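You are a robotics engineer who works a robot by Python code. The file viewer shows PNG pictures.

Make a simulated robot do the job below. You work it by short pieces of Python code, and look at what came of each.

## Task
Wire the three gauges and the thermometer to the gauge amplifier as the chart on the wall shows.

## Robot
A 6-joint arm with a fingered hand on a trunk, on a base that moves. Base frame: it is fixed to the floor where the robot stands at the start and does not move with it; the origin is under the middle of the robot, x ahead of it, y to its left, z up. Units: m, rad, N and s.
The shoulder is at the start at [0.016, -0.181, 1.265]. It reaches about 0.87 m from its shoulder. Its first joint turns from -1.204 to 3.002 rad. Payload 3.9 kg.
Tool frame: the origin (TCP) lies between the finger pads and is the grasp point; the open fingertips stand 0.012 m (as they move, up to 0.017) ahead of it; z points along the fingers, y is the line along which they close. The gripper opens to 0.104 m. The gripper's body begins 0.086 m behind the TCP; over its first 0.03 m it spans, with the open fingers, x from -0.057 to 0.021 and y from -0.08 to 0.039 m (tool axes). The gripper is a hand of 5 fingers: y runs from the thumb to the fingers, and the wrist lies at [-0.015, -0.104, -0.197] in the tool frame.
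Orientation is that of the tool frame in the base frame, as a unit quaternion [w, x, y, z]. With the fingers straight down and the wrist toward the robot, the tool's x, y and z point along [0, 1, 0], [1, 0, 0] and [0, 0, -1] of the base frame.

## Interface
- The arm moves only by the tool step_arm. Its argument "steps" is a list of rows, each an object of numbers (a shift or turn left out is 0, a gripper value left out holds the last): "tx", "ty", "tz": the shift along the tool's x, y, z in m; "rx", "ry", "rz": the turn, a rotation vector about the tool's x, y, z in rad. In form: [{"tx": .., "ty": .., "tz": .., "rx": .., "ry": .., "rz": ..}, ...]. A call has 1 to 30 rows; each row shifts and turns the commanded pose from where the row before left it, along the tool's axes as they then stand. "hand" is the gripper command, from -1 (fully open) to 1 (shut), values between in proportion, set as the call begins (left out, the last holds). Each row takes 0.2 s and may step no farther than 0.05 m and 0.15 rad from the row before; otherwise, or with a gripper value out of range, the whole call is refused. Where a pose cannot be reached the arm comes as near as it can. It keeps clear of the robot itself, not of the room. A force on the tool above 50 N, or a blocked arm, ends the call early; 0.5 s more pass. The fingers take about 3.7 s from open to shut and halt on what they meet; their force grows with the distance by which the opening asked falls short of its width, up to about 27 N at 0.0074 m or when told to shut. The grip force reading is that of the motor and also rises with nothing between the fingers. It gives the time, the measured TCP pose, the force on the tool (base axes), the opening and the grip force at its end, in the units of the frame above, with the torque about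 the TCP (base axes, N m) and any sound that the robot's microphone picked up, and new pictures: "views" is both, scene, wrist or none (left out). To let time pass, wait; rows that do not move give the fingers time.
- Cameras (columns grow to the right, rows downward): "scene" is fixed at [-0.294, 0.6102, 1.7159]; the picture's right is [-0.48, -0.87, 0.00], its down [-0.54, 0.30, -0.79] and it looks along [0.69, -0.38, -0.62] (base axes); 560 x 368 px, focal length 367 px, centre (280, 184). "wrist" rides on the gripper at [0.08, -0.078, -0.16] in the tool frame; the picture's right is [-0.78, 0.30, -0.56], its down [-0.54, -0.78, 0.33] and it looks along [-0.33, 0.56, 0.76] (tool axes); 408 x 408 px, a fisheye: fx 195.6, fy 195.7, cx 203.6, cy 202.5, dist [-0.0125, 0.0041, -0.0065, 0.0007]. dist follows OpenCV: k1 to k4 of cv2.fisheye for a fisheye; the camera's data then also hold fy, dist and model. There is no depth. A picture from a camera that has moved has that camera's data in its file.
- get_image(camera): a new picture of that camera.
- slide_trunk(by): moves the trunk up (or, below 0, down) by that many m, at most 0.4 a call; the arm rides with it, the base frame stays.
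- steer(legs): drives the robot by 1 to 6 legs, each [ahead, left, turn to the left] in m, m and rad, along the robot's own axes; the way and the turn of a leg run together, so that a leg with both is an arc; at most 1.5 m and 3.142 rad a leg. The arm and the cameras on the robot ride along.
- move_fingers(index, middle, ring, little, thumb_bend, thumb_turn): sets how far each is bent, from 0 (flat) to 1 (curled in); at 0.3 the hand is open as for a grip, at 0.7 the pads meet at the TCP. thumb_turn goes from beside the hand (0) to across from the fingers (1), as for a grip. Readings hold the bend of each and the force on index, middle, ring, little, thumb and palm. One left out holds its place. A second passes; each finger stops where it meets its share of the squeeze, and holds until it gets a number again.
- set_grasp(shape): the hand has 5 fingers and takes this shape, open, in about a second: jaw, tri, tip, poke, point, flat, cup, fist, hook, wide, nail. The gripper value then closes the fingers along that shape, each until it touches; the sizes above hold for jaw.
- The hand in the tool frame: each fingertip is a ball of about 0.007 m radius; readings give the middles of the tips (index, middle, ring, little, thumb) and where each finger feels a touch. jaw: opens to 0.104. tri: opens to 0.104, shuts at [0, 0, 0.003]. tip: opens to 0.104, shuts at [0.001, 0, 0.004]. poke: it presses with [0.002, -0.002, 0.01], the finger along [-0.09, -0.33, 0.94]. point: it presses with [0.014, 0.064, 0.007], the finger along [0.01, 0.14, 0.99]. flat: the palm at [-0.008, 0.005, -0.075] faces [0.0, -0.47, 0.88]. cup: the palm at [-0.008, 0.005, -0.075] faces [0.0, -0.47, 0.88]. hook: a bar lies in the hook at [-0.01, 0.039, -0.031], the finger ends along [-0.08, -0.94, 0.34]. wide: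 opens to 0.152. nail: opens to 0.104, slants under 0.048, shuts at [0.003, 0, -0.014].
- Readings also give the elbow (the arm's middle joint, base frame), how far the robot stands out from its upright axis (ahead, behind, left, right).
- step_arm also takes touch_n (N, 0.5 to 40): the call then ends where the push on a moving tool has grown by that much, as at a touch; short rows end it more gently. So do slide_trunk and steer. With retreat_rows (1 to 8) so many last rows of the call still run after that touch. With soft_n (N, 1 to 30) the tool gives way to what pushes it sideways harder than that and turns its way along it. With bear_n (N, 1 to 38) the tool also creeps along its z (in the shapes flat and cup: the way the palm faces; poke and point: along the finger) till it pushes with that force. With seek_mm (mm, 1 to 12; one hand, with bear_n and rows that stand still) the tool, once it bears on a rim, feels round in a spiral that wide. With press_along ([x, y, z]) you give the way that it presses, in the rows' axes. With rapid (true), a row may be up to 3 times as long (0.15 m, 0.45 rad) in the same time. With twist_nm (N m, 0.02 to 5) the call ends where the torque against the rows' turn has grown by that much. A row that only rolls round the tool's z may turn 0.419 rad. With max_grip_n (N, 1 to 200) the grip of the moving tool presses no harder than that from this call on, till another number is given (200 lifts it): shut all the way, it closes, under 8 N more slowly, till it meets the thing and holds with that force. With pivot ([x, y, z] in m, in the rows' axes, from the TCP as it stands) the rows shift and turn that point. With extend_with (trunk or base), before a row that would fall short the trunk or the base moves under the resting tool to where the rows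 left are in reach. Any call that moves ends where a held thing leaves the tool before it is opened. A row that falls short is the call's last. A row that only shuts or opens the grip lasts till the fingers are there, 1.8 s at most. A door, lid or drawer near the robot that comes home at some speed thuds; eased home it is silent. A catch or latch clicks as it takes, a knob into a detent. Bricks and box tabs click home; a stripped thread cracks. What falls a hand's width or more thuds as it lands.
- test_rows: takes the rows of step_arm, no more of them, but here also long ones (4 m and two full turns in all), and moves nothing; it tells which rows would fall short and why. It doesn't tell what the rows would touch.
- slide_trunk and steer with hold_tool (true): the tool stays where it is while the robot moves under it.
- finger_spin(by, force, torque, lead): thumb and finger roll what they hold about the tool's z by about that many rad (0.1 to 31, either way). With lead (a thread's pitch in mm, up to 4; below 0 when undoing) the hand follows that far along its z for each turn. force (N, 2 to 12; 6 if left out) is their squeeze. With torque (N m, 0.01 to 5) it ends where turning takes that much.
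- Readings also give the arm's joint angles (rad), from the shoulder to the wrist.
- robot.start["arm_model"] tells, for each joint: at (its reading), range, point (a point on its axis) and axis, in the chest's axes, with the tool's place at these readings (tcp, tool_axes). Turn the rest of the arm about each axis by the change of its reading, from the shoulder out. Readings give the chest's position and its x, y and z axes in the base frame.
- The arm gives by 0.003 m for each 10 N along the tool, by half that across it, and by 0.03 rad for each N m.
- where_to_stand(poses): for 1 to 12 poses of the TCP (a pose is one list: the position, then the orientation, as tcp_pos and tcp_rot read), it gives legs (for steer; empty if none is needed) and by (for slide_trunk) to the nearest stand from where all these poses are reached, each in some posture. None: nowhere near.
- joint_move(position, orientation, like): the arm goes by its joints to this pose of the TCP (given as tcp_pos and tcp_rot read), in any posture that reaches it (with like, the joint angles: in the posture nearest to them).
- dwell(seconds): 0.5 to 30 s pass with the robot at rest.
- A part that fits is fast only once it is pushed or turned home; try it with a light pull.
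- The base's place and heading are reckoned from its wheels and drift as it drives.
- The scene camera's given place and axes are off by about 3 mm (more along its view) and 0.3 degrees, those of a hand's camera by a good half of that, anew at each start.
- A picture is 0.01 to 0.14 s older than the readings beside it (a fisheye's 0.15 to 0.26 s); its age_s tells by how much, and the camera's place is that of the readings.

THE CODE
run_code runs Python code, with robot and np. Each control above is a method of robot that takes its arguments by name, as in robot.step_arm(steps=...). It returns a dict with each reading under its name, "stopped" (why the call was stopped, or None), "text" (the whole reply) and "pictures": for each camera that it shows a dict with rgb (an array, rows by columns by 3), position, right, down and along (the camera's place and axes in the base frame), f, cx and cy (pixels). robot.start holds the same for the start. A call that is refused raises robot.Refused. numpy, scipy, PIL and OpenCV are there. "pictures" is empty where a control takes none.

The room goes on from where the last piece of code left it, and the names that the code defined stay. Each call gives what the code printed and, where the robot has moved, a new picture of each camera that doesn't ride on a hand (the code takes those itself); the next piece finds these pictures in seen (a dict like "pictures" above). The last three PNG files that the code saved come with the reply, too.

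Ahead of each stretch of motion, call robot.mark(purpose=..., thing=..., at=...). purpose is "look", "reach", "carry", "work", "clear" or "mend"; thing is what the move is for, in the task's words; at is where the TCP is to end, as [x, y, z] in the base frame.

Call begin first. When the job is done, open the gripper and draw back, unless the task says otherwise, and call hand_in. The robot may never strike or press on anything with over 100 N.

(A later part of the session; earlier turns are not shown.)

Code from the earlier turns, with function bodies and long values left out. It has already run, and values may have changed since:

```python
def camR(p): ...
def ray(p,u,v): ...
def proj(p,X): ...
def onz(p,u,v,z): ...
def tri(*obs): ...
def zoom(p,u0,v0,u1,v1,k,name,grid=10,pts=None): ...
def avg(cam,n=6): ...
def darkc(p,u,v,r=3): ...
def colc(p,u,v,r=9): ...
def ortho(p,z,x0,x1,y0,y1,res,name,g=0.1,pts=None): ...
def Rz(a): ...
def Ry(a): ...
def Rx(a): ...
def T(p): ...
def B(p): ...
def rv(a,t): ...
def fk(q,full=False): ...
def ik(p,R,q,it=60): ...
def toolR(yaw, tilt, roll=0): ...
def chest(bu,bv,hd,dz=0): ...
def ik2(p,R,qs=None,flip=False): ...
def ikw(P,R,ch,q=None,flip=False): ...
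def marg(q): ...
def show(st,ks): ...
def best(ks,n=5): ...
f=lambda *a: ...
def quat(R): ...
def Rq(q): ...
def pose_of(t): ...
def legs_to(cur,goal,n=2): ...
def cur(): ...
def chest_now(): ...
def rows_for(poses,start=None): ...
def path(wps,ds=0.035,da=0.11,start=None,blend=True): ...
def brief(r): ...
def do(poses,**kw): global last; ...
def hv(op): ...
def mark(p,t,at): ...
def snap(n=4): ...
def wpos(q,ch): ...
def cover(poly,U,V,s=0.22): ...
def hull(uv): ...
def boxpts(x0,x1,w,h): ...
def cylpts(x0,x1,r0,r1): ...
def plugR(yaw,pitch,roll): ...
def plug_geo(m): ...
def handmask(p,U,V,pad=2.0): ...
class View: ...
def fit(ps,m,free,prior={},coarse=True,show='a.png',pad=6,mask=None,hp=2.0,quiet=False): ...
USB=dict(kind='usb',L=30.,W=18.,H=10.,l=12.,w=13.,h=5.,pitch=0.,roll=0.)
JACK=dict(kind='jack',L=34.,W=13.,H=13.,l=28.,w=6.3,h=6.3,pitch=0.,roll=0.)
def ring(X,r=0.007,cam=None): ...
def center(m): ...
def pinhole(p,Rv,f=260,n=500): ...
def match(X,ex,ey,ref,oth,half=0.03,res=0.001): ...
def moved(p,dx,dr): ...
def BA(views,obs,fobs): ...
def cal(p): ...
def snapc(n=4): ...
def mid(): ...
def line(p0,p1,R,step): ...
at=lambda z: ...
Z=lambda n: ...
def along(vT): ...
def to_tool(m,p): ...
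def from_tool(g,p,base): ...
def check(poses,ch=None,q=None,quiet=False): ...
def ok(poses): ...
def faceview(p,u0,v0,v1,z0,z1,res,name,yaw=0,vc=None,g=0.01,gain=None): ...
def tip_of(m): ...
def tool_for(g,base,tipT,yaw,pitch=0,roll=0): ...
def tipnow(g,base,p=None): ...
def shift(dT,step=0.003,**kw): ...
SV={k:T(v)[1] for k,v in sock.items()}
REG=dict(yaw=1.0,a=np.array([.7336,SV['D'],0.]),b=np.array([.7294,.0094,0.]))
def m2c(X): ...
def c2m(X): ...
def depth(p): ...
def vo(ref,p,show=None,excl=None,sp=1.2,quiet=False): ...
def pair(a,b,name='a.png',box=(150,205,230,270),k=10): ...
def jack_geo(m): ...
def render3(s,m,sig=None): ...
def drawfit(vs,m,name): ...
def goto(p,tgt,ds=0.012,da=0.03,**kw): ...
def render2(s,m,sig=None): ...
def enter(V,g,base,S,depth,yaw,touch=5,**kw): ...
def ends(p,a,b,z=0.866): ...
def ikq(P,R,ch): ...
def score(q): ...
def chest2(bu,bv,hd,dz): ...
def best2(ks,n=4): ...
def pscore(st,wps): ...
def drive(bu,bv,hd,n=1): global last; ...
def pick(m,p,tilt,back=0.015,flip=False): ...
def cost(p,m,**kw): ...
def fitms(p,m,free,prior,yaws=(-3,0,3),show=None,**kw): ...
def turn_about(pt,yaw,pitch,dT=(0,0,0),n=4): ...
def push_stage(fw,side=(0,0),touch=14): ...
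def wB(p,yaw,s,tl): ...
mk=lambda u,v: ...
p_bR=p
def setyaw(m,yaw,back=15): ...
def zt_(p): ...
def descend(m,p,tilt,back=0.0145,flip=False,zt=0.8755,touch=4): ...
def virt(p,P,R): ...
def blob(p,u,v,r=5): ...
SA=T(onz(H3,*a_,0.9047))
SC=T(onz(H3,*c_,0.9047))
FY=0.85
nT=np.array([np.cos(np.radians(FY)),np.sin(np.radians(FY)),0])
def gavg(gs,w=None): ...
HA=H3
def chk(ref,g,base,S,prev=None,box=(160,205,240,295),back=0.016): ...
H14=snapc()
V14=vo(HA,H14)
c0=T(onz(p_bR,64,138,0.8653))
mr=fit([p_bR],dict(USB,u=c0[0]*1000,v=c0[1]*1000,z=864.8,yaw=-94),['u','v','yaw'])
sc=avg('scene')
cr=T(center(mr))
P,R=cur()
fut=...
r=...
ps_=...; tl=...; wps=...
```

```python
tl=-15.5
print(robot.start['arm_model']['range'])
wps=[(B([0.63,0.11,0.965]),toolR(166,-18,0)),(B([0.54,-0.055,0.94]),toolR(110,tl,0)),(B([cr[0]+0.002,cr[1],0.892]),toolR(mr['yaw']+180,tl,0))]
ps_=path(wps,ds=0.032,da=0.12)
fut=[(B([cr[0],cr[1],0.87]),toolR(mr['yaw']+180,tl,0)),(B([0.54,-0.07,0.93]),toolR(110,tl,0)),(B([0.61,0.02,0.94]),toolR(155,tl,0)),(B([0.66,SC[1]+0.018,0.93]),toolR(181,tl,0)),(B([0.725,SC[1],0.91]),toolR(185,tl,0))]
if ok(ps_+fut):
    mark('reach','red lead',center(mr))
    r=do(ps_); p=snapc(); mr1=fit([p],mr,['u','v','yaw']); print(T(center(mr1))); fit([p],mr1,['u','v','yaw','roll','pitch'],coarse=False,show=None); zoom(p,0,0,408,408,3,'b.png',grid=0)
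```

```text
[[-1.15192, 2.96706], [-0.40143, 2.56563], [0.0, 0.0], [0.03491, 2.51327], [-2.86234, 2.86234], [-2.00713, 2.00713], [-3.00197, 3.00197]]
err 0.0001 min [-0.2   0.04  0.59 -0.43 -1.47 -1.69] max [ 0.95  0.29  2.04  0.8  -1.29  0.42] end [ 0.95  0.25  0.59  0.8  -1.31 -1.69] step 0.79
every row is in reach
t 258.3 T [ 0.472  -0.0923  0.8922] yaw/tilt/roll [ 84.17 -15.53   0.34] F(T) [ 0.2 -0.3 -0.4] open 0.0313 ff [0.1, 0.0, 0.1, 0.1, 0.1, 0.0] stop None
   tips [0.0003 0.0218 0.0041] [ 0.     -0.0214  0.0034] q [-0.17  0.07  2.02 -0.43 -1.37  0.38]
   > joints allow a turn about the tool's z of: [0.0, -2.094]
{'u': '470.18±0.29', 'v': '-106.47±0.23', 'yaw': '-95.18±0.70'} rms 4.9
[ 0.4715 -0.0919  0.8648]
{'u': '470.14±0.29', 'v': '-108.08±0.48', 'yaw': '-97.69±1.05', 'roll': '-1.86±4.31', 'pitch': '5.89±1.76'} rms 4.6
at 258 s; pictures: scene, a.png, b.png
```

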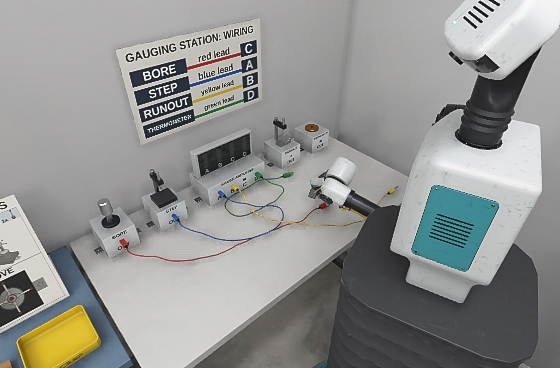

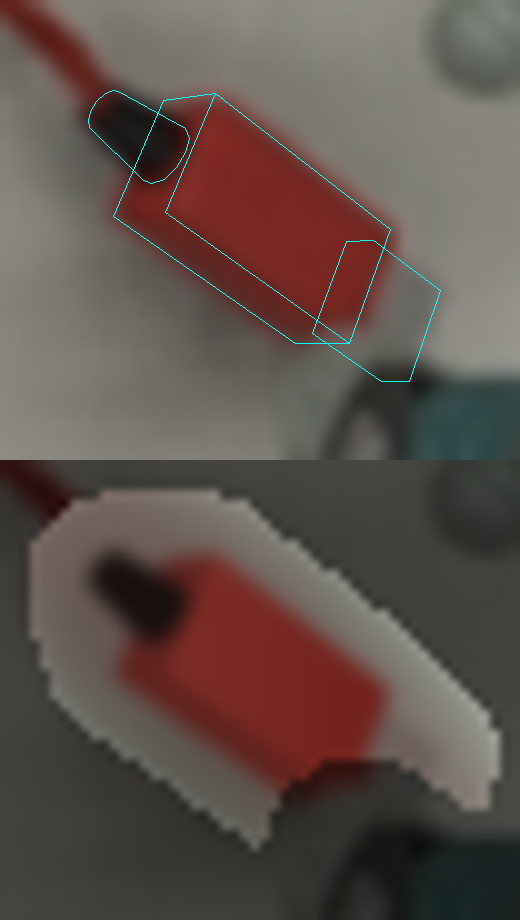

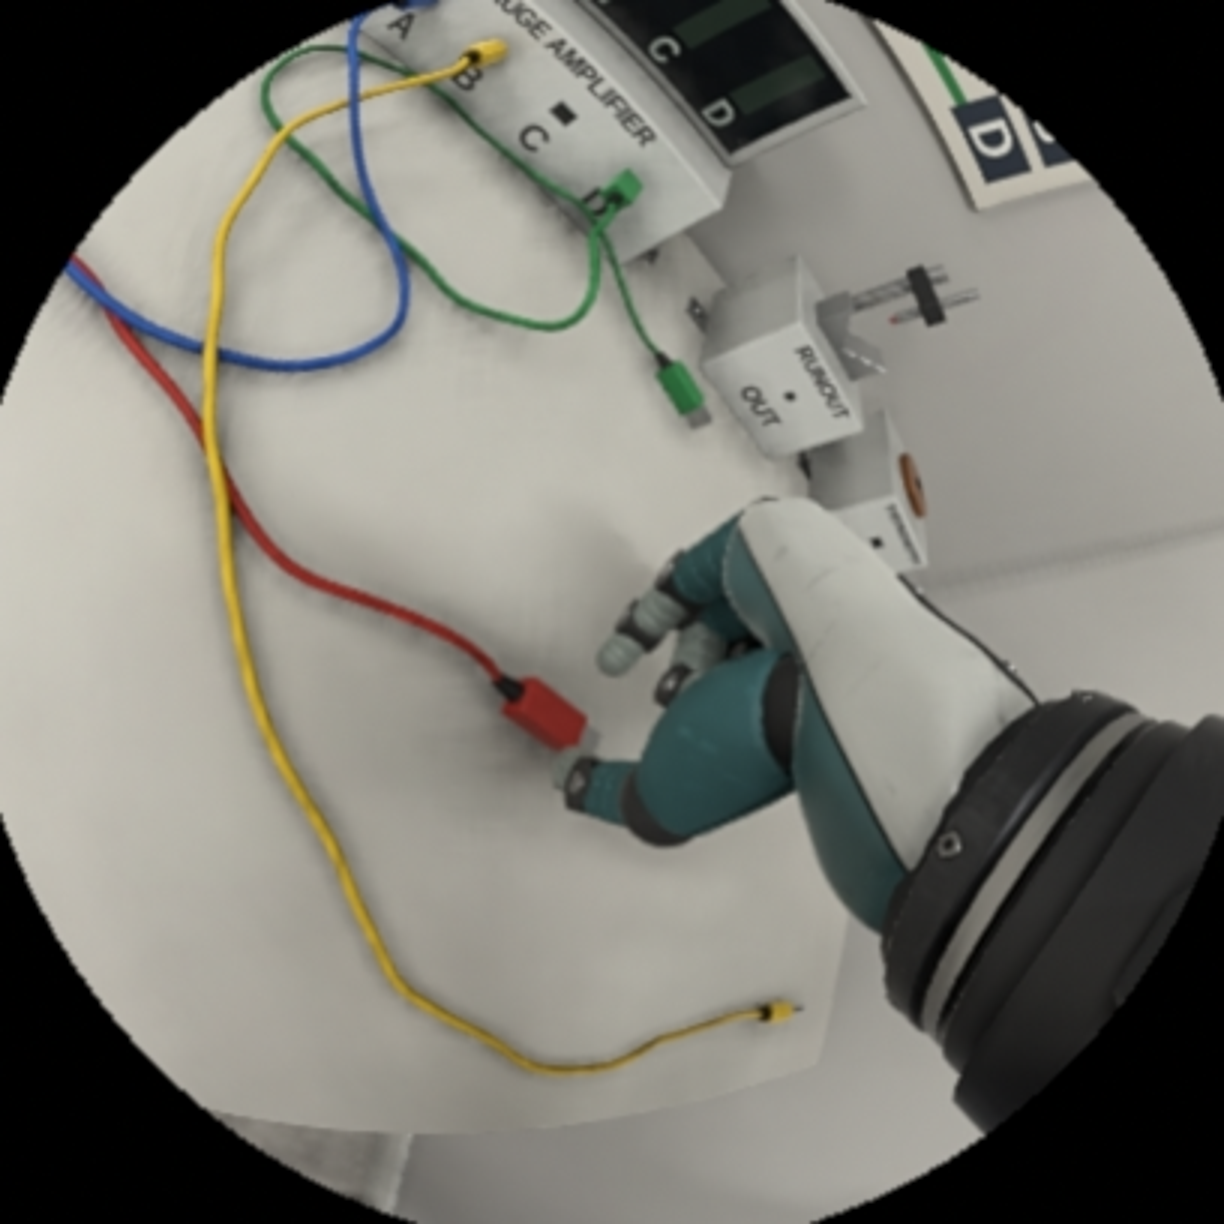

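```python
p_rR=p; ROLL=0.3
def pick(m,p,tilt,back=0.015,flip=False,bear=7,grip=14):
    descend(m,p,tilt,back=back,flip=flip,zt=0.8735)
    Ha=snapc(); zt_(Ha); mm=fit([Ha],m,['u','v','yaw'],coarse=False,show=None); g=to_tool(mm,Ha); c=g[0]-g[1][:,0]*back; print('centre in tool',c,g[1][:,0])
    if abs(c[1]+0.001)>0.003 or Ha['tp'][2]>0.877: pair(p,Ha); return Ha,mm,None
    P,R=cur()
    do(rows_for([(P-B([0,0,0.001]),R)])+Z(5),hand=1.0,bear_n=bear,press_along=along([0,0,-1]),max_grip_n=grip)
    Hb=snapc(); zt_(Hb); fr=['u','v','z','yaw','pitch']+(['roll'] if m['kind']=='usb' else [])
    mb_=fit([Hb],mm,fr,prior={'z':.5,'pitch':0.7,'roll':1.5},coarse=False,show=None); pair(Ha,Hb,box=(150,205,230,270))
    g=to_tool(mb_,Hb); print(g[0]-g[1][:,0]*back,g[1][:,0])
    return Hb,mb_,g
Hr0,mr2,gr0=pick(dict(mr1,yaw=-95.3),p,-15.2,back=0.0165,flip=True)
```

```text
err 0.0001 min [-0.18  0.09  1.95 -0.41 -1.35  0.39] max [-0.17  0.09  2.   -0.41 -1.29  0.41] end [-0.18  0.09  1.95 -0.41 -1.29  0.41] step 0.02
every row is in reach
t 261.1 T [ 0.4731 -0.0889  0.8723] yaw/tilt/roll [ 84.62 -15.06   0.04] F(T) [ 0.2 -0.3 -0.5] open 0.0264 ff [0.7, 0.0, 0.0, 0.0, 0.7, 0.1] stop stopped in row 11: the force on the tool changed by as much as was asked; the commanded pose now lies on the row's line, as far along as the tool got
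   tips [0.0009 0.014  0.0017] [ 0.0005 -0.0137  0.0009] q [-0.18  0.07  1.96 -0.43 -1.29  0.41]
   > touch: [[0.0012, 0.0073, 0.0021], -, -, -, [0.0007, -0.0073, 0.0005]]
   > joints allow a turn about the tool's z of: [0.175, -2.094]
   > stopped in row 11: the force on the tool changed by as much as was asked; the commanded pose now lies on the row's line, as far along as the tool got
zI 0.8702 zT 0.8711
{'u': '472.15±0.45', 'v': '-105.65±0.24', 'yaw': '-94.19±0.94'} rms 5.2
centre in tool [0.0022 0.0003 0.007 ] [-0.9652  0.0213  0.2607]
t 262.5 T [ 0.4734 -0.0888  0.8725] yaw/tilt/roll [ 84.58 -15.08  -0.29] F(T) [-0.   0.7  5.9] open 0.017 ff [13.8, 0.0, 0.0, 0.0, 12.6, 0.0] stop None
   tips [0.0009 0.0119 0.0032] [-0.0007 -0.0119  0.0021] q [-0.19  0.07  1.96 -0.44 -1.28  0.41]
   > mean force: [-0.27, 0.59, 7.97]
   > touch: [[0.0013, 0.0097, 0.0046], -, -, -, [-0.0002, -0.0076, 0.0022]]
   > joints allow a turn about the tool's z of: [0.175, -2.094]
zI 0.8689 zT 0.8703
{'u': '474.20±0.53', 'v': '-106.32±0.54', 'z': '865.13±0.48', 'yaw': '-92.30±0.97', 'pitch': '0.92±0.61', 'roll': '0.26±1.42'} rms 5.8
[0.0014 0.0012 0.0072] [-0.9681  0.0538  0.2447]
at 263 s; pictures: scene, a.png
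```

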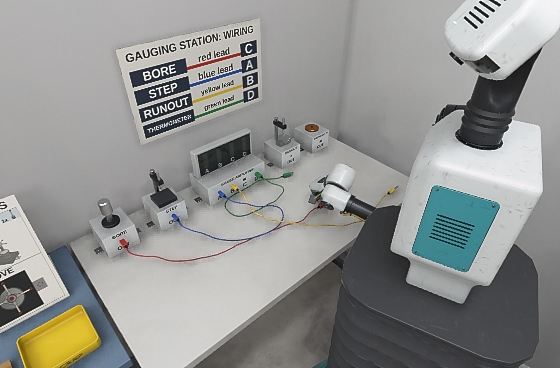

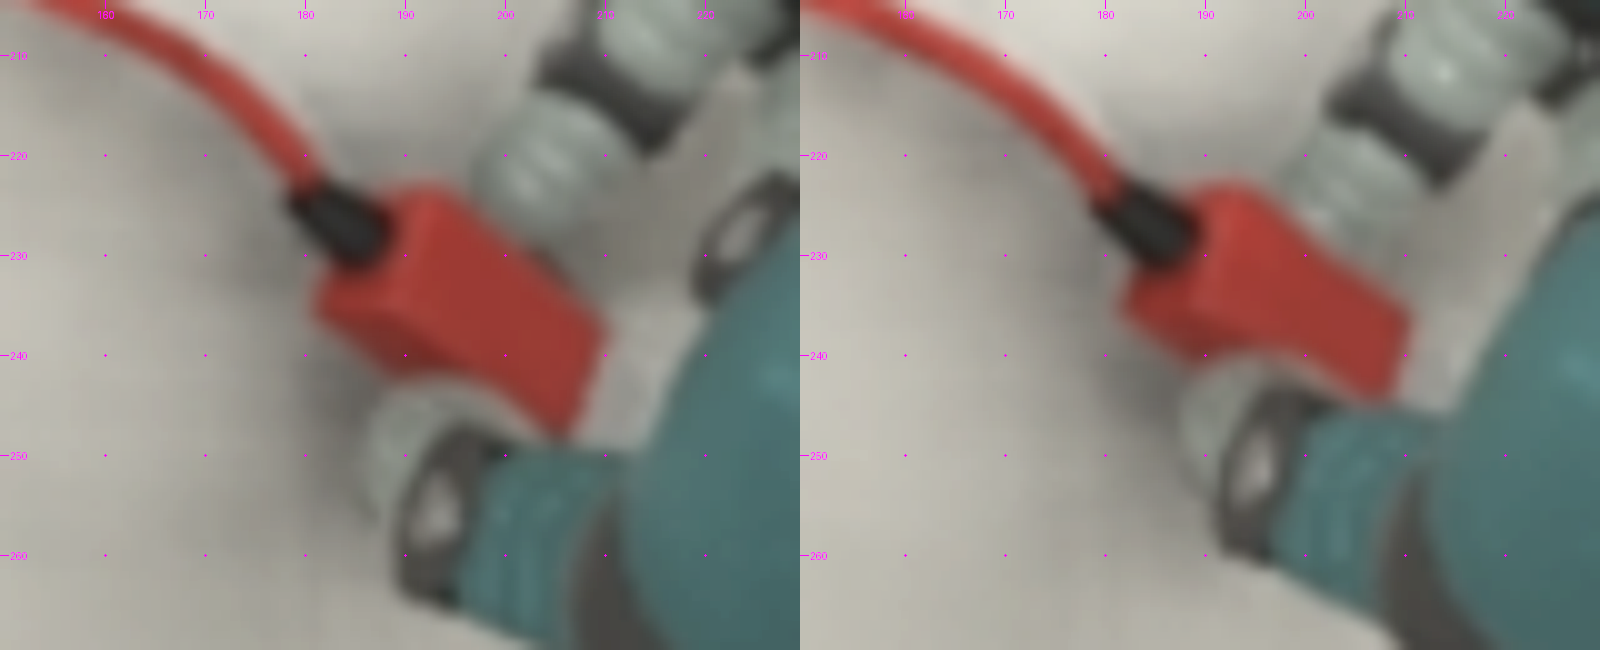

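```python
mark('carry','red lead',B([SC[0]-0.035,SC[1],0.912]))
P,R=cur()
r=do(rows_for(line(P,P+B([0.002,0.0,0.014]),R,0.004)))
Hr1=snapc(); FR=['u','v','z','yaw','pitch','roll']; PR={'z':.5,'pitch':0.8,'roll':1.5}
m2=fit([Hr1],from_tool(gr0,Hr1,USB),FR,prior=PR,coarse=False,show=None); gr1=to_tool(m2,Hr1); print(gr1[0]-gr1[1][:,0]*0.0165,gr1[1][:,0])
pair(Hr0,Hr1,box=(150,205,230,270))
pts=[]
for du,dv,dz,yw_ in [(0.006,0,0,1),(0.03,0.018,0.024,1),(0.03,0.01,0.04,1),(0.04,0.022,0.02,1),(0.02,0.0,0.055,1),(0.012,-0.018,0.0,1),(0.02,-0.02,0.01,1),(0.03,-0.022,0.015,1)]:
    P,R=tool_for(gr1,USB,SC+[-du,dv,dz],yw_); q=virt(Hr1,P,R); uv=proj(q,B(SC)); pts.append(uv); print(du,dv,dz,yw_,np.round(T(P),3),uv.round(1))
zoom(Hr1,150,180,270,300,8,'b.png',grid=10,pts=np.array(pts))
```

```text
t 263.7 T [ 0.4749 -0.0906  0.8829] yaw/tilt/roll [ 84.63 -15.14   0.13] F(T) [ 0.4 -0.7 -0.8] open 0.0153 ff [4.4, 0.0, 0.0, 0.1, 4.4, 0.0] stop None
   tips [0.0011 0.0123 0.003 ] [ 0.     -0.0128  0.0019] q [-0.17  0.07  1.99 -0.42 -1.33  0.39]
   > touch: [[0.001, 0.0085, 0.0032], -, -, -, [0.001, -0.0073, 0.0022]]
   > joints allow a turn about the tool's z of: [0.175, -2.094]
{'u': '474.45±0.50', 'v': '-106.03±0.54', 'z': '876.87±0.49', 'yaw': '-94.84±0.94', 'pitch': '1.85±0.69', 'roll': '0.21±1.42'} rms 6.3
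[0.0024 0.0004 0.007 ] [-0.9732  0.0101  0.2296]
0.006 0 0 1 [0.697 0.054 0.912] [215.2 250.5]
0.03 0.018 0.024 1 [0.673 0.072 0.936] [207.9 272.3]
0.03 0.01 0.04 1 [0.673 0.064 0.952] [200.8 266.2]
0.04 0.022 0.02 1 [0.663 0.076 0.932] [214.1 278.2]
0.02 0.0 0.055 1 [0.683 0.054 0.967] [190.6 256.2]
0.012 -0.018 0.0 1 [0.691 0.036 0.912] [222.4 239.4]
0.02 -0.02 0.01 1 [0.683 0.034 0.922] [220.2 241.7]
0.03 -0.022 0.015 1 [0.673 0.032 0.927] [222.  244.3]
at 264 s; pictures: scene, a.png, b.png
```

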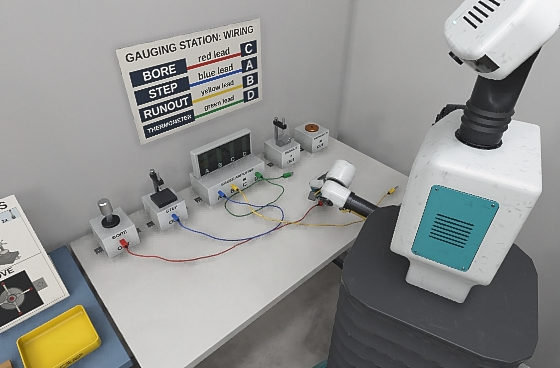

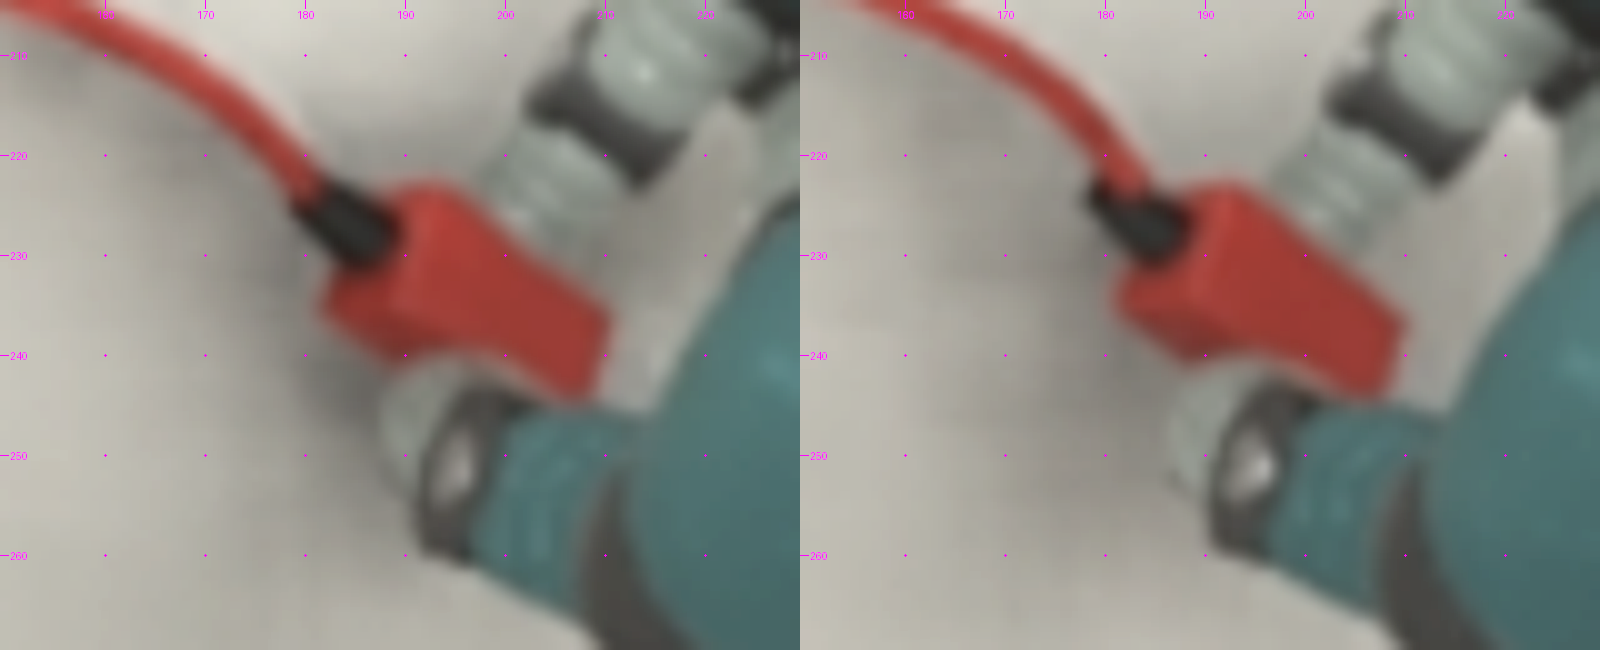

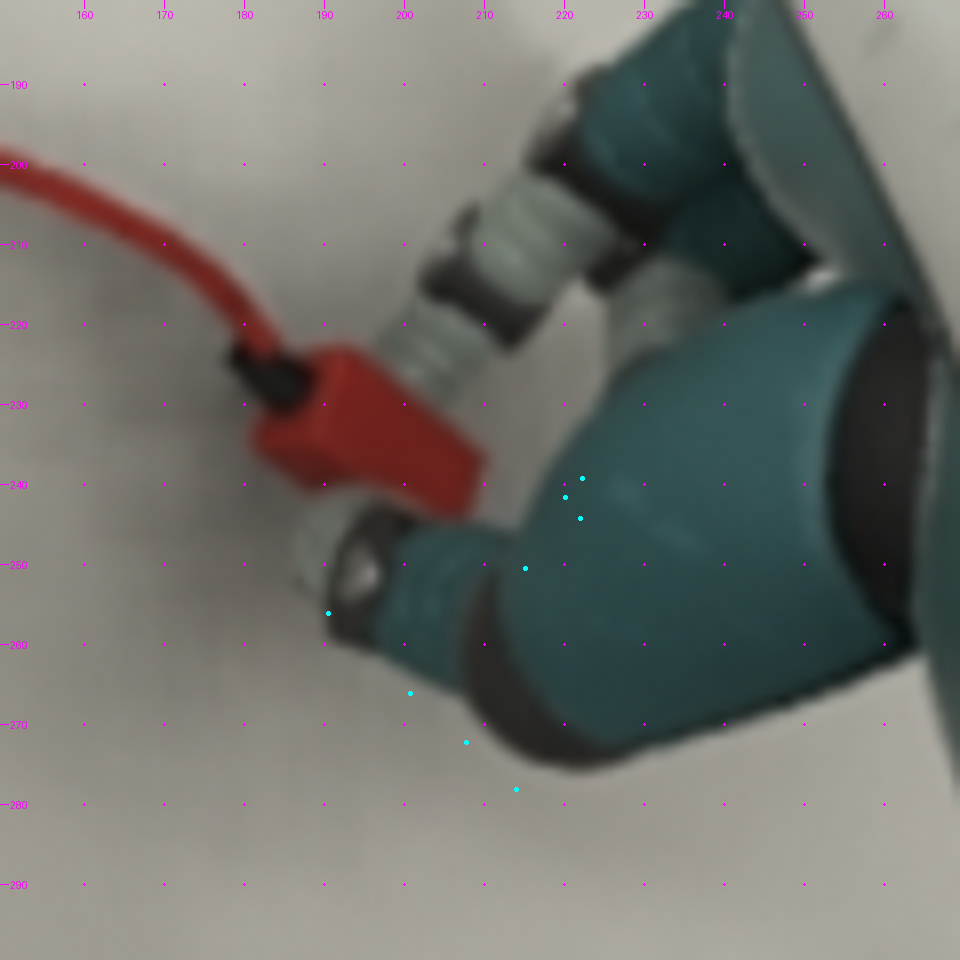

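```python
gr=gavg([gr0,gr1])
best=None
for dv in np.arange(-0.05,-0.02,0.002):
  for dz in np.arange(0.02,0.05,0.002):
    P,R=tool_for(gr,USB,SC+[-0.03,dv,dz],0); uv=proj(virt(Hr1,P,R),B(SC)); e=np.hypot(*(uv-[216,229]))
    if best is None or e<best[0]: best=(e,dv,dz,P,R)
print(best[:3],T(best[3]))
Pv,Rv=best[3:]
wps=[(B([0.50,-0.088,0.915]),toolR(94,-15,0)),(B([0.56,-0.06,0.94]),toolR(122,-15,0)),(B([0.62,-0.015,0.948]),toolR(157,-15,0)),(Pv,Rv)]
ps_=path(wps,ds=0.016,da=0.08); print(len(ps_))
if ok(ps_+[tool_for(gr,USB,SC+[-0.006,0,0],1.0),tool_for(gr,USB,SC+[0.022,0,0],1.0)]):
    r=do(ps_,hand=1.0,max_grip_n=11)
    Hr2=snapc(); zoom(Hr2,0,0,408,408,3,'b.png',grid=0,pts=proj(Hr2,B(SC))[None]); pair(Hr1,Hr2,box=(160,205,240,275))
```

```text
(np.float64(0.525146803944676), np.float64(-0.044), np.float64(0.03199999999999999)) [0.6729 0.01   0.9441]
23
err 0.0000 min [-0.17  0.1   0.63 -0.38 -1.49 -1.57] max [ 0.93  0.42  2.04  0.87 -1.28  0.38] end [ 0.93  0.24  0.63  0.76 -1.28 -1.57] step 0.35
every row is in reach
t 269.5 T [0.6729 0.0096 0.9443] yaw/tilt/roll [178.29 -13.83   0.27] F(T) [-0.7 -0.2  0.1] open 0.014 ff [4.1, 0.0, 0.1, 0.0, 3.9, 0.1] stop None
   tips [0.0019 0.0139 0.0032] [ 0.0005 -0.0129  0.0025] q [ 0.59  0.36  1.31  0.86 -1.5  -1.29]
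   > touch: [[0.0014, 0.0078, 0.0038], -, -, -, [0.0002, -0.0066, 0.003]]
   > joints allow a turn about the tool's z of: [3.84, -0.873]
at 270 s; pictures: scene, b.png, a.png
```

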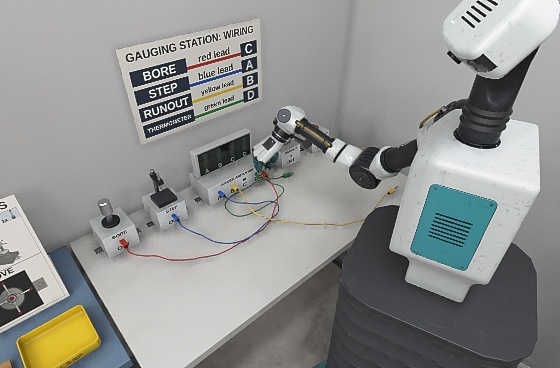

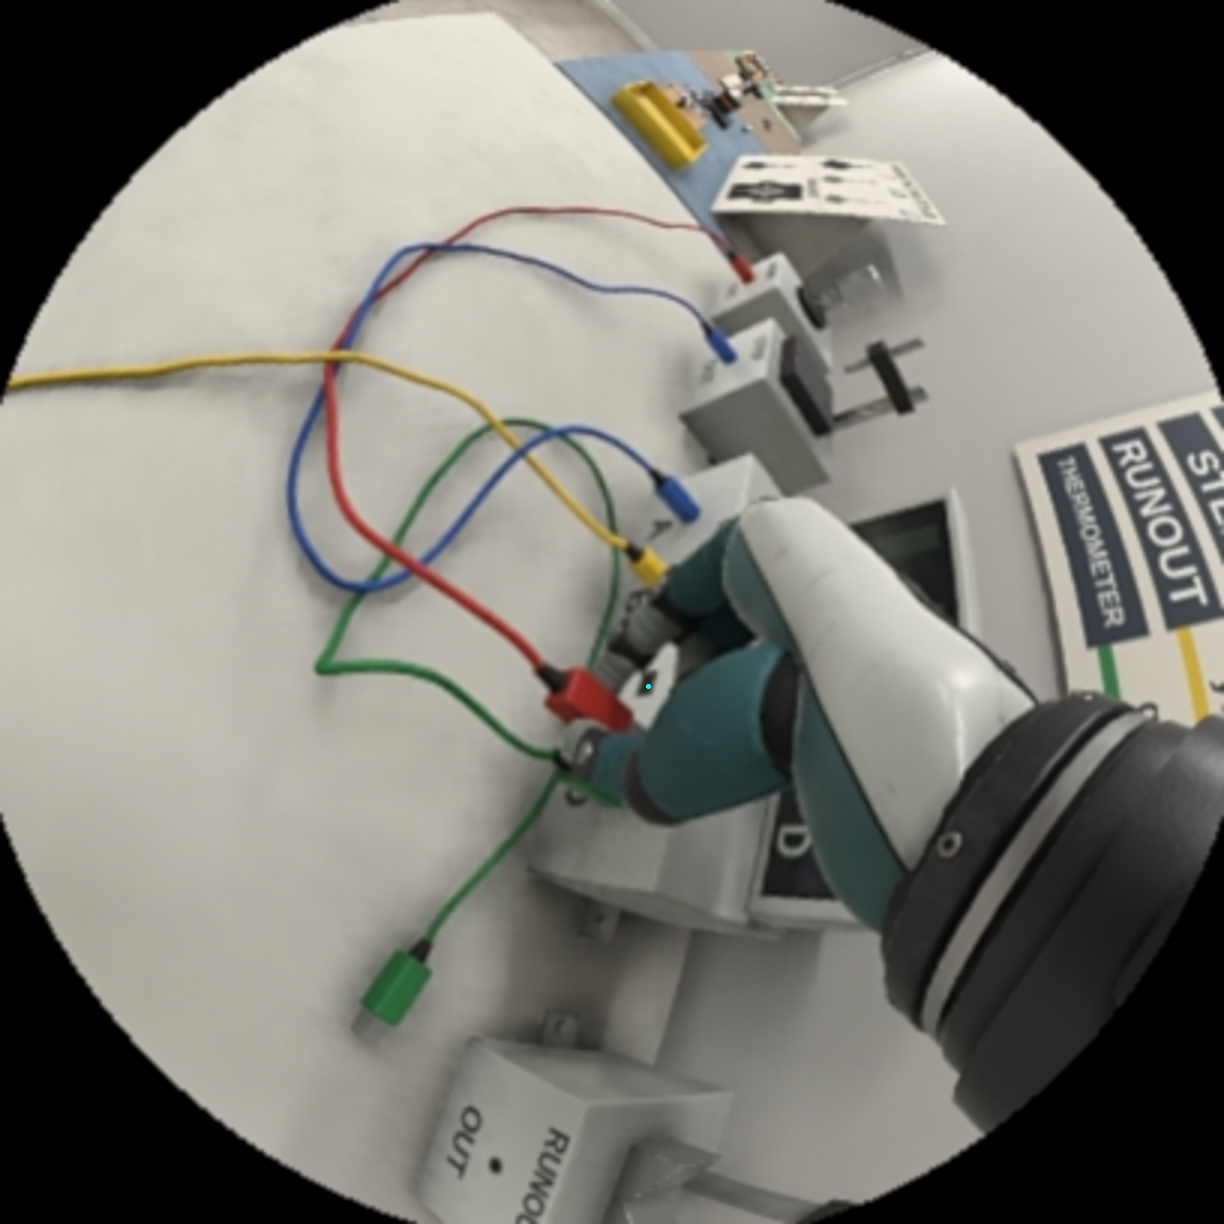

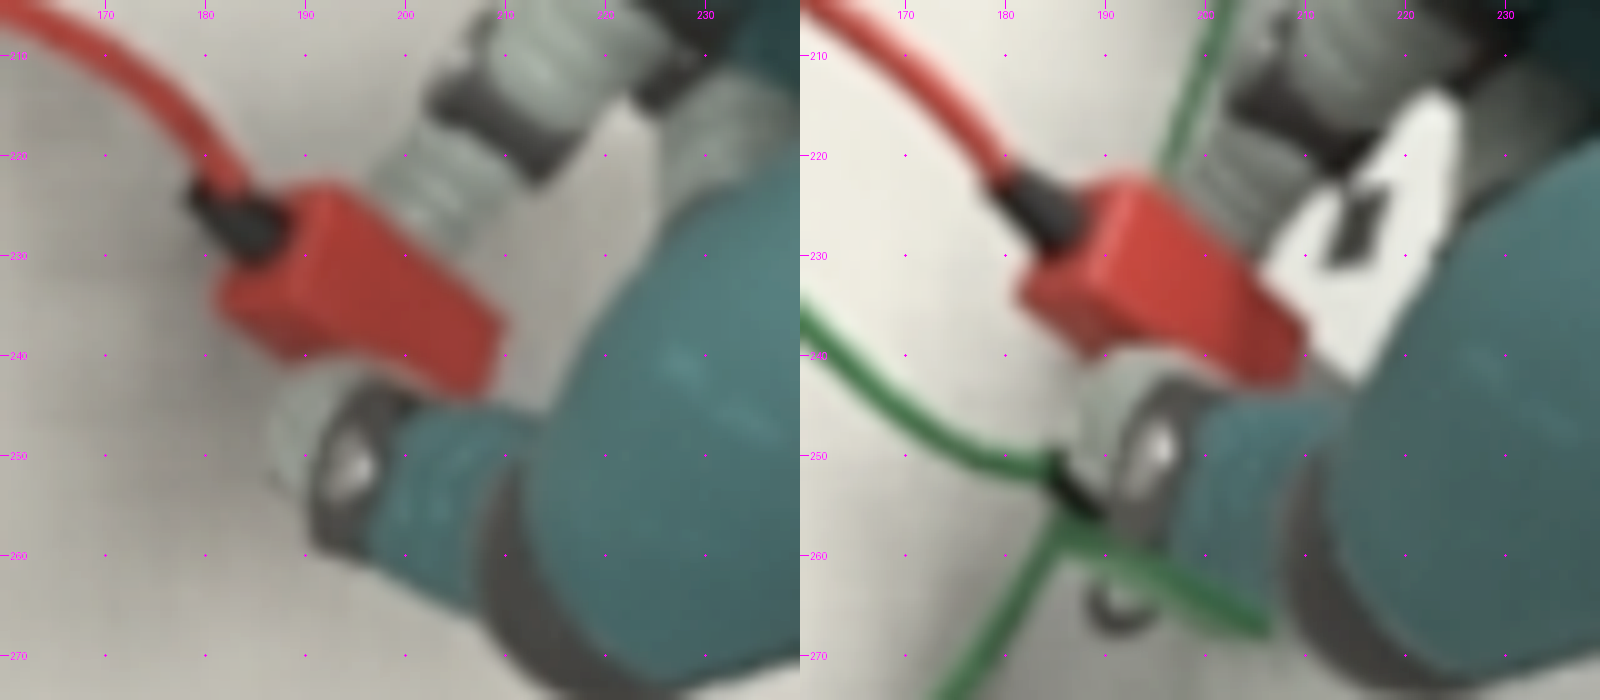

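```python
cab=lambda X:(X[...,2]<0.87)
Vr2=vo(HA,Hr2,excl=cab,show='b.png'); print(proj(Vr2,B(SC)),proj(Hr2,B(SC)))
cpx=np.array([215.2,227.15])
for q in (Hr2,Vr2):
    print(T(onz(q,*cpx,0.9047)),SC)
ro=blob(Hr2,165,388,5); print(ro)
for z in (0.903,0.905,0.907):
    A_=T(onz(Hr2,*cpx,z)); C_=T(onz(Hr2,*ro,z)); d=A_-C_; print(z,A_,C_,np.linalg.norm(d),np.degrees(np.arctan2(-d[0],d[1])),SV['C']-SV['RUNOUT'])
m3=fitms(Hr2,from_tool(gr,Hr2,USB),FR,PR,show='a.png'); gr2=to_tool(m3,Hr2); print(gr2[0]-gr2[1][:,0]*0.0165,gr2[1][:,0])
m3b=fit([Hr2],m3,FR,prior={'z':.5,'pitch':5,'roll':8},coarse=False,show=None)
```

```text
vo [ 0.23 -0.13  0.11 -0.   -0.   -0.02] sd [0.87 1.15 0.85 0.09 0.12 0.1 ] n 4 med px 0.22
[215.5688 228.1725] [215.7064 228.3409]
[0.7301 0.0558 0.9047] [0.7317 0.0548 0.9047]
[0.7304 0.0557 0.9047] [0.7317 0.0548 0.9047]
[164.724  388.0806]
0.903 [0.7317 0.057  0.903 ] [ 0.7347 -0.1774  0.903 ] 0.23440921079868288 0.7261791918319402 0.23354992267787816
0.905 [0.7298 0.0556 0.905 ] [ 0.7327 -0.1762  0.905 ] 0.23177151553637793 0.7261791918319587 0.23354992267787816
0.907 [0.7278 0.0542 0.907 ] [ 0.7307 -0.1749  0.907 ] 0.2291338202740729 0.7261791918319499 0.23354992267787816
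[(np.float64(8.82), -3.6), (np.float64(8.82), -3.5), (np.float64(8.83), -3.5)]
{'u': 689.64, 'v': 8.58, 'z': 937.44, 'yaw': -3.6, 'pitch': 1.89, 'roll': -1.24}
[0.0026 0.0009 0.0071] [-0.9778 -0.0316  0.2071]
{'u': '690.80±0.55', 'v': '8.51±0.37', 'z': '937.62±0.48', 'yaw': '-6.13±0.92', 'pitch': '6.52±1.30', 'roll': '-7.41±2.34'} rms 8.2
at 270 s; pictures: b.png, a.png
```

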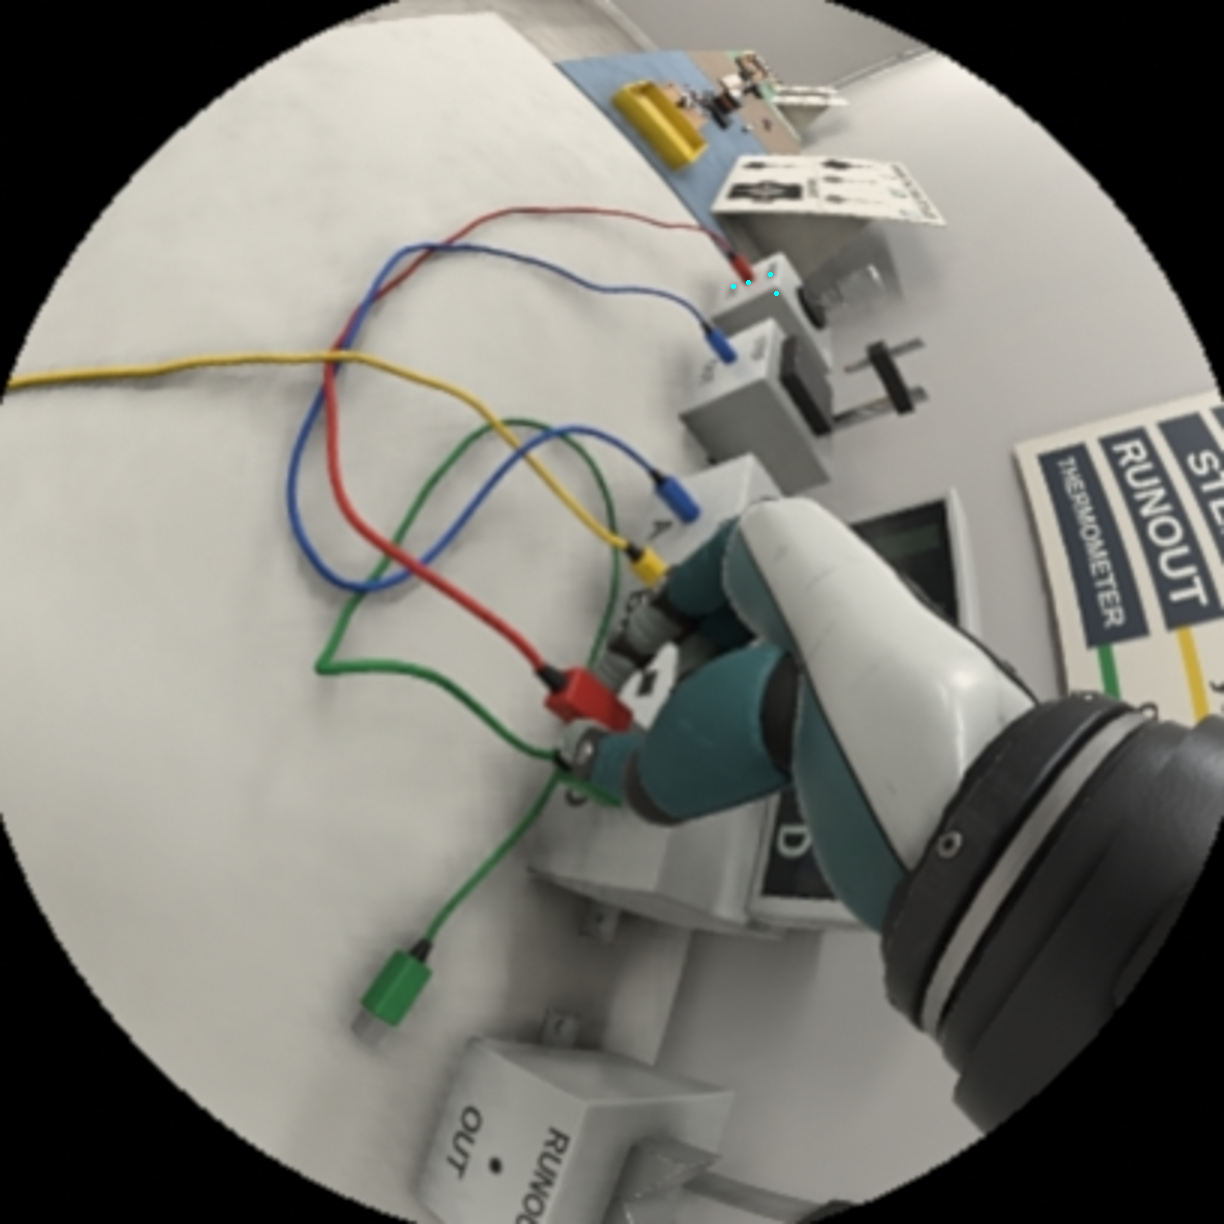

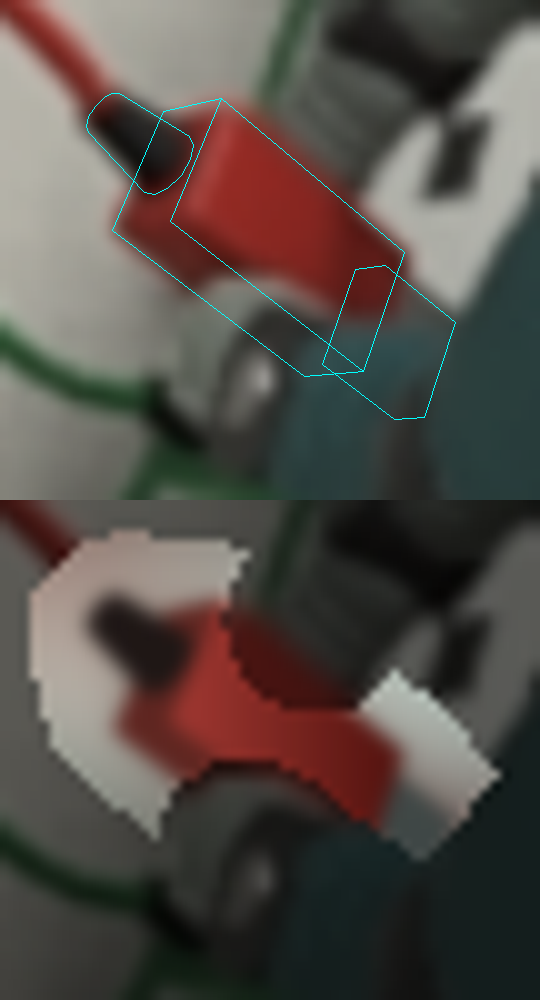

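```python
for hh,gg in ((Hr0,gr0),(Hr1,gr0),(Hr2,gr0)):
    mm=fit([hh],from_tool(gg,hh,USB),FR,prior={'z':.5,'pitch':5,'roll':8},coarse=False,show=None); x=to_tool(mm,hh); print('   ',x[1][:,0],x[1][:,1])
mflat=fit([Hr0],dict(mr2,pitch=0,roll=0,z=864.9),['u','v','yaw'],coarse=False,show=None); grf=to_tool(mflat,Hr0); print(grf[0]-grf[1][:,0]*0.0165,grf[1][:,0],grf[1][:,1])
m_=from_tool(grf,Hr2,USB); m_.update(pitch=m_['pitch']+0.7,roll=m_['roll']-1.0,z=m_['z']+0.2)
m3=fitms(Hr2,m_,['u','v','yaw'],{}); gr=to_tool(m3,Hr2); print(gr[0]-gr[1][:,0]*0.0165,gr[1][:,0])
HC=Hr2; SCn=T(onz(Hr2,*cpx,0.9044)); print(SCn)
REG.update(yaw=0.8,a=np.array([0.7336,SV['C'],0]),b=np.array([SCn[0],SCn[1],0]))
st=(Hr2['tp'],Hr2['tR'])
ps_=path([tool_for(gr,USB,SCn+[-0.02,-0.012,0.018],FY),tool_for(gr,USB,SCn-0.006*nT,FY)],ds=0.009,da=0.03,start=st)
mark('carry','red lead',tool_for(gr,USB,SCn+0.012*nT,FY)[0])
r=do(rows_for(ps_,st))
def chk(ref,g,base,S,prev=None,box=(160,205,240,275),back=0.016,show=None):
    H=snapc(); V=vo(ref,H,show=show)
    m=fitms(V,from_tool(g,V,base),['u','v','yaw'],{}); gn=to_tool(m,V); print('in tool',gn[0]-gn[1][:,0]*back,gn[1][:,0])
    print('tip-S old g: vo',np.round((tipnow(g,base,V)-S)*1000,1),'read',np.round((tipnow(g,base,H)-S)*1000,1),'| new g',np.round((tipnow(gn,base,V)-S)*1000,1),'front-S',np.round(np.array([m['u'],m['v'],m['z']])-S*1000,1))
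    if prev is not None: pair(prev,H,box=box)
    return H,V,gn
Hr3,Vr3,gr3=chk(HC,gr,USB,SCn,Hr2,show='b.png')
```

```text
{'u': '474.13±0.52', 'v': '-107.22±0.70', 'z': '865.25±0.49', 'yaw': '-93.89±1.13', 'pitch': '4.33±1.46', 'roll': '-0.95±4.11'} rms 5.8
    [-0.982   0.0262  0.1868] [0.0293 0.9995 0.0138]
{'u': '474.72±0.49', 'v': '-107.03±0.69', 'z': '876.71±0.49', 'yaw': '-95.85±1.12', 'pitch': '4.77±1.53', 'roll': '0.72±4.08'} rms 6.2
    [-0.9837 -0.0076  0.1797] [-0.01    0.9999 -0.0126]
{'u': '691.20±0.55', 'v': '8.68±0.36', 'z': '937.16±0.48', 'yaw': '-6.24±0.93', 'pitch': '6.60±1.30', 'roll': '-7.21±2.34'} rms 7.8
    [-0.989  -0.0775  0.1256] [-0.0599  0.9886  0.1383]
{'u': '474.03±0.47', 'v': '-106.18±0.24', 'yaw': '-92.34±0.96'} rms 6.1
[0.0015 0.001  0.0072] [-0.9641  0.0529  0.2603] [ 0.0522  0.9986 -0.0095]
[(np.float64(9.23), -2.5), (np.float64(9.23), -2.4), (np.float64(9.24), -2.3)]
{'u': 689.27, 'v': 8.76, 'yaw': -2.47}
[0.0029 0.0007 0.0068] [-0.9684 -0.0116  0.2491]
[0.7303 0.056  0.9044]
t 272.6 T [0.6952 0.0556 0.9111] yaw/tilt/roll [-179.08  -14.35   -0.98] F(T) [-0.6 -0.1 -0.4] open 0.0121 ff [4.1, 0.1, 0.1, 0.0, 4.0, 0.1] stop None
   tips [0.0019 0.0139 0.0032] [ 0.0005 -0.0129  0.0025] q [ 0.72  0.25  1.01  0.8  -1.39 -1.46]
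   > touch: [[0.0007, 0.0078, 0.0042], -, -, -, [-0.0003, -0.0074, 0.0031]]
   > joints allow a turn about the tool's z of: [3.316, -0.349]
vo [ 0.76 -0.24 -0.52 -0.11 -0.04  0.05] sd [0.16 0.17 0.16 0.04 0.07 0.04] n 58 med px 1.21
[(np.float64(8.59), 2.3), (np.float64(8.59), 2.3), (np.float64(8.59), 2.2)]
{'u': 711.49, 'v': 56.12, 'yaw': 2.27}
in tool [ 0.0025 -0.0001  0.0069] [-0.9682  0.0173  0.2495]
tip-S old g: vo [-6.4  0.6 -0.8] read [-7.2  0.8 -0.3] | new g [-6.5  0.6 -0.8] front-S [-18.9   0.1  -0.8]
at 273 s; pictures: scene, b.png, a.png
```

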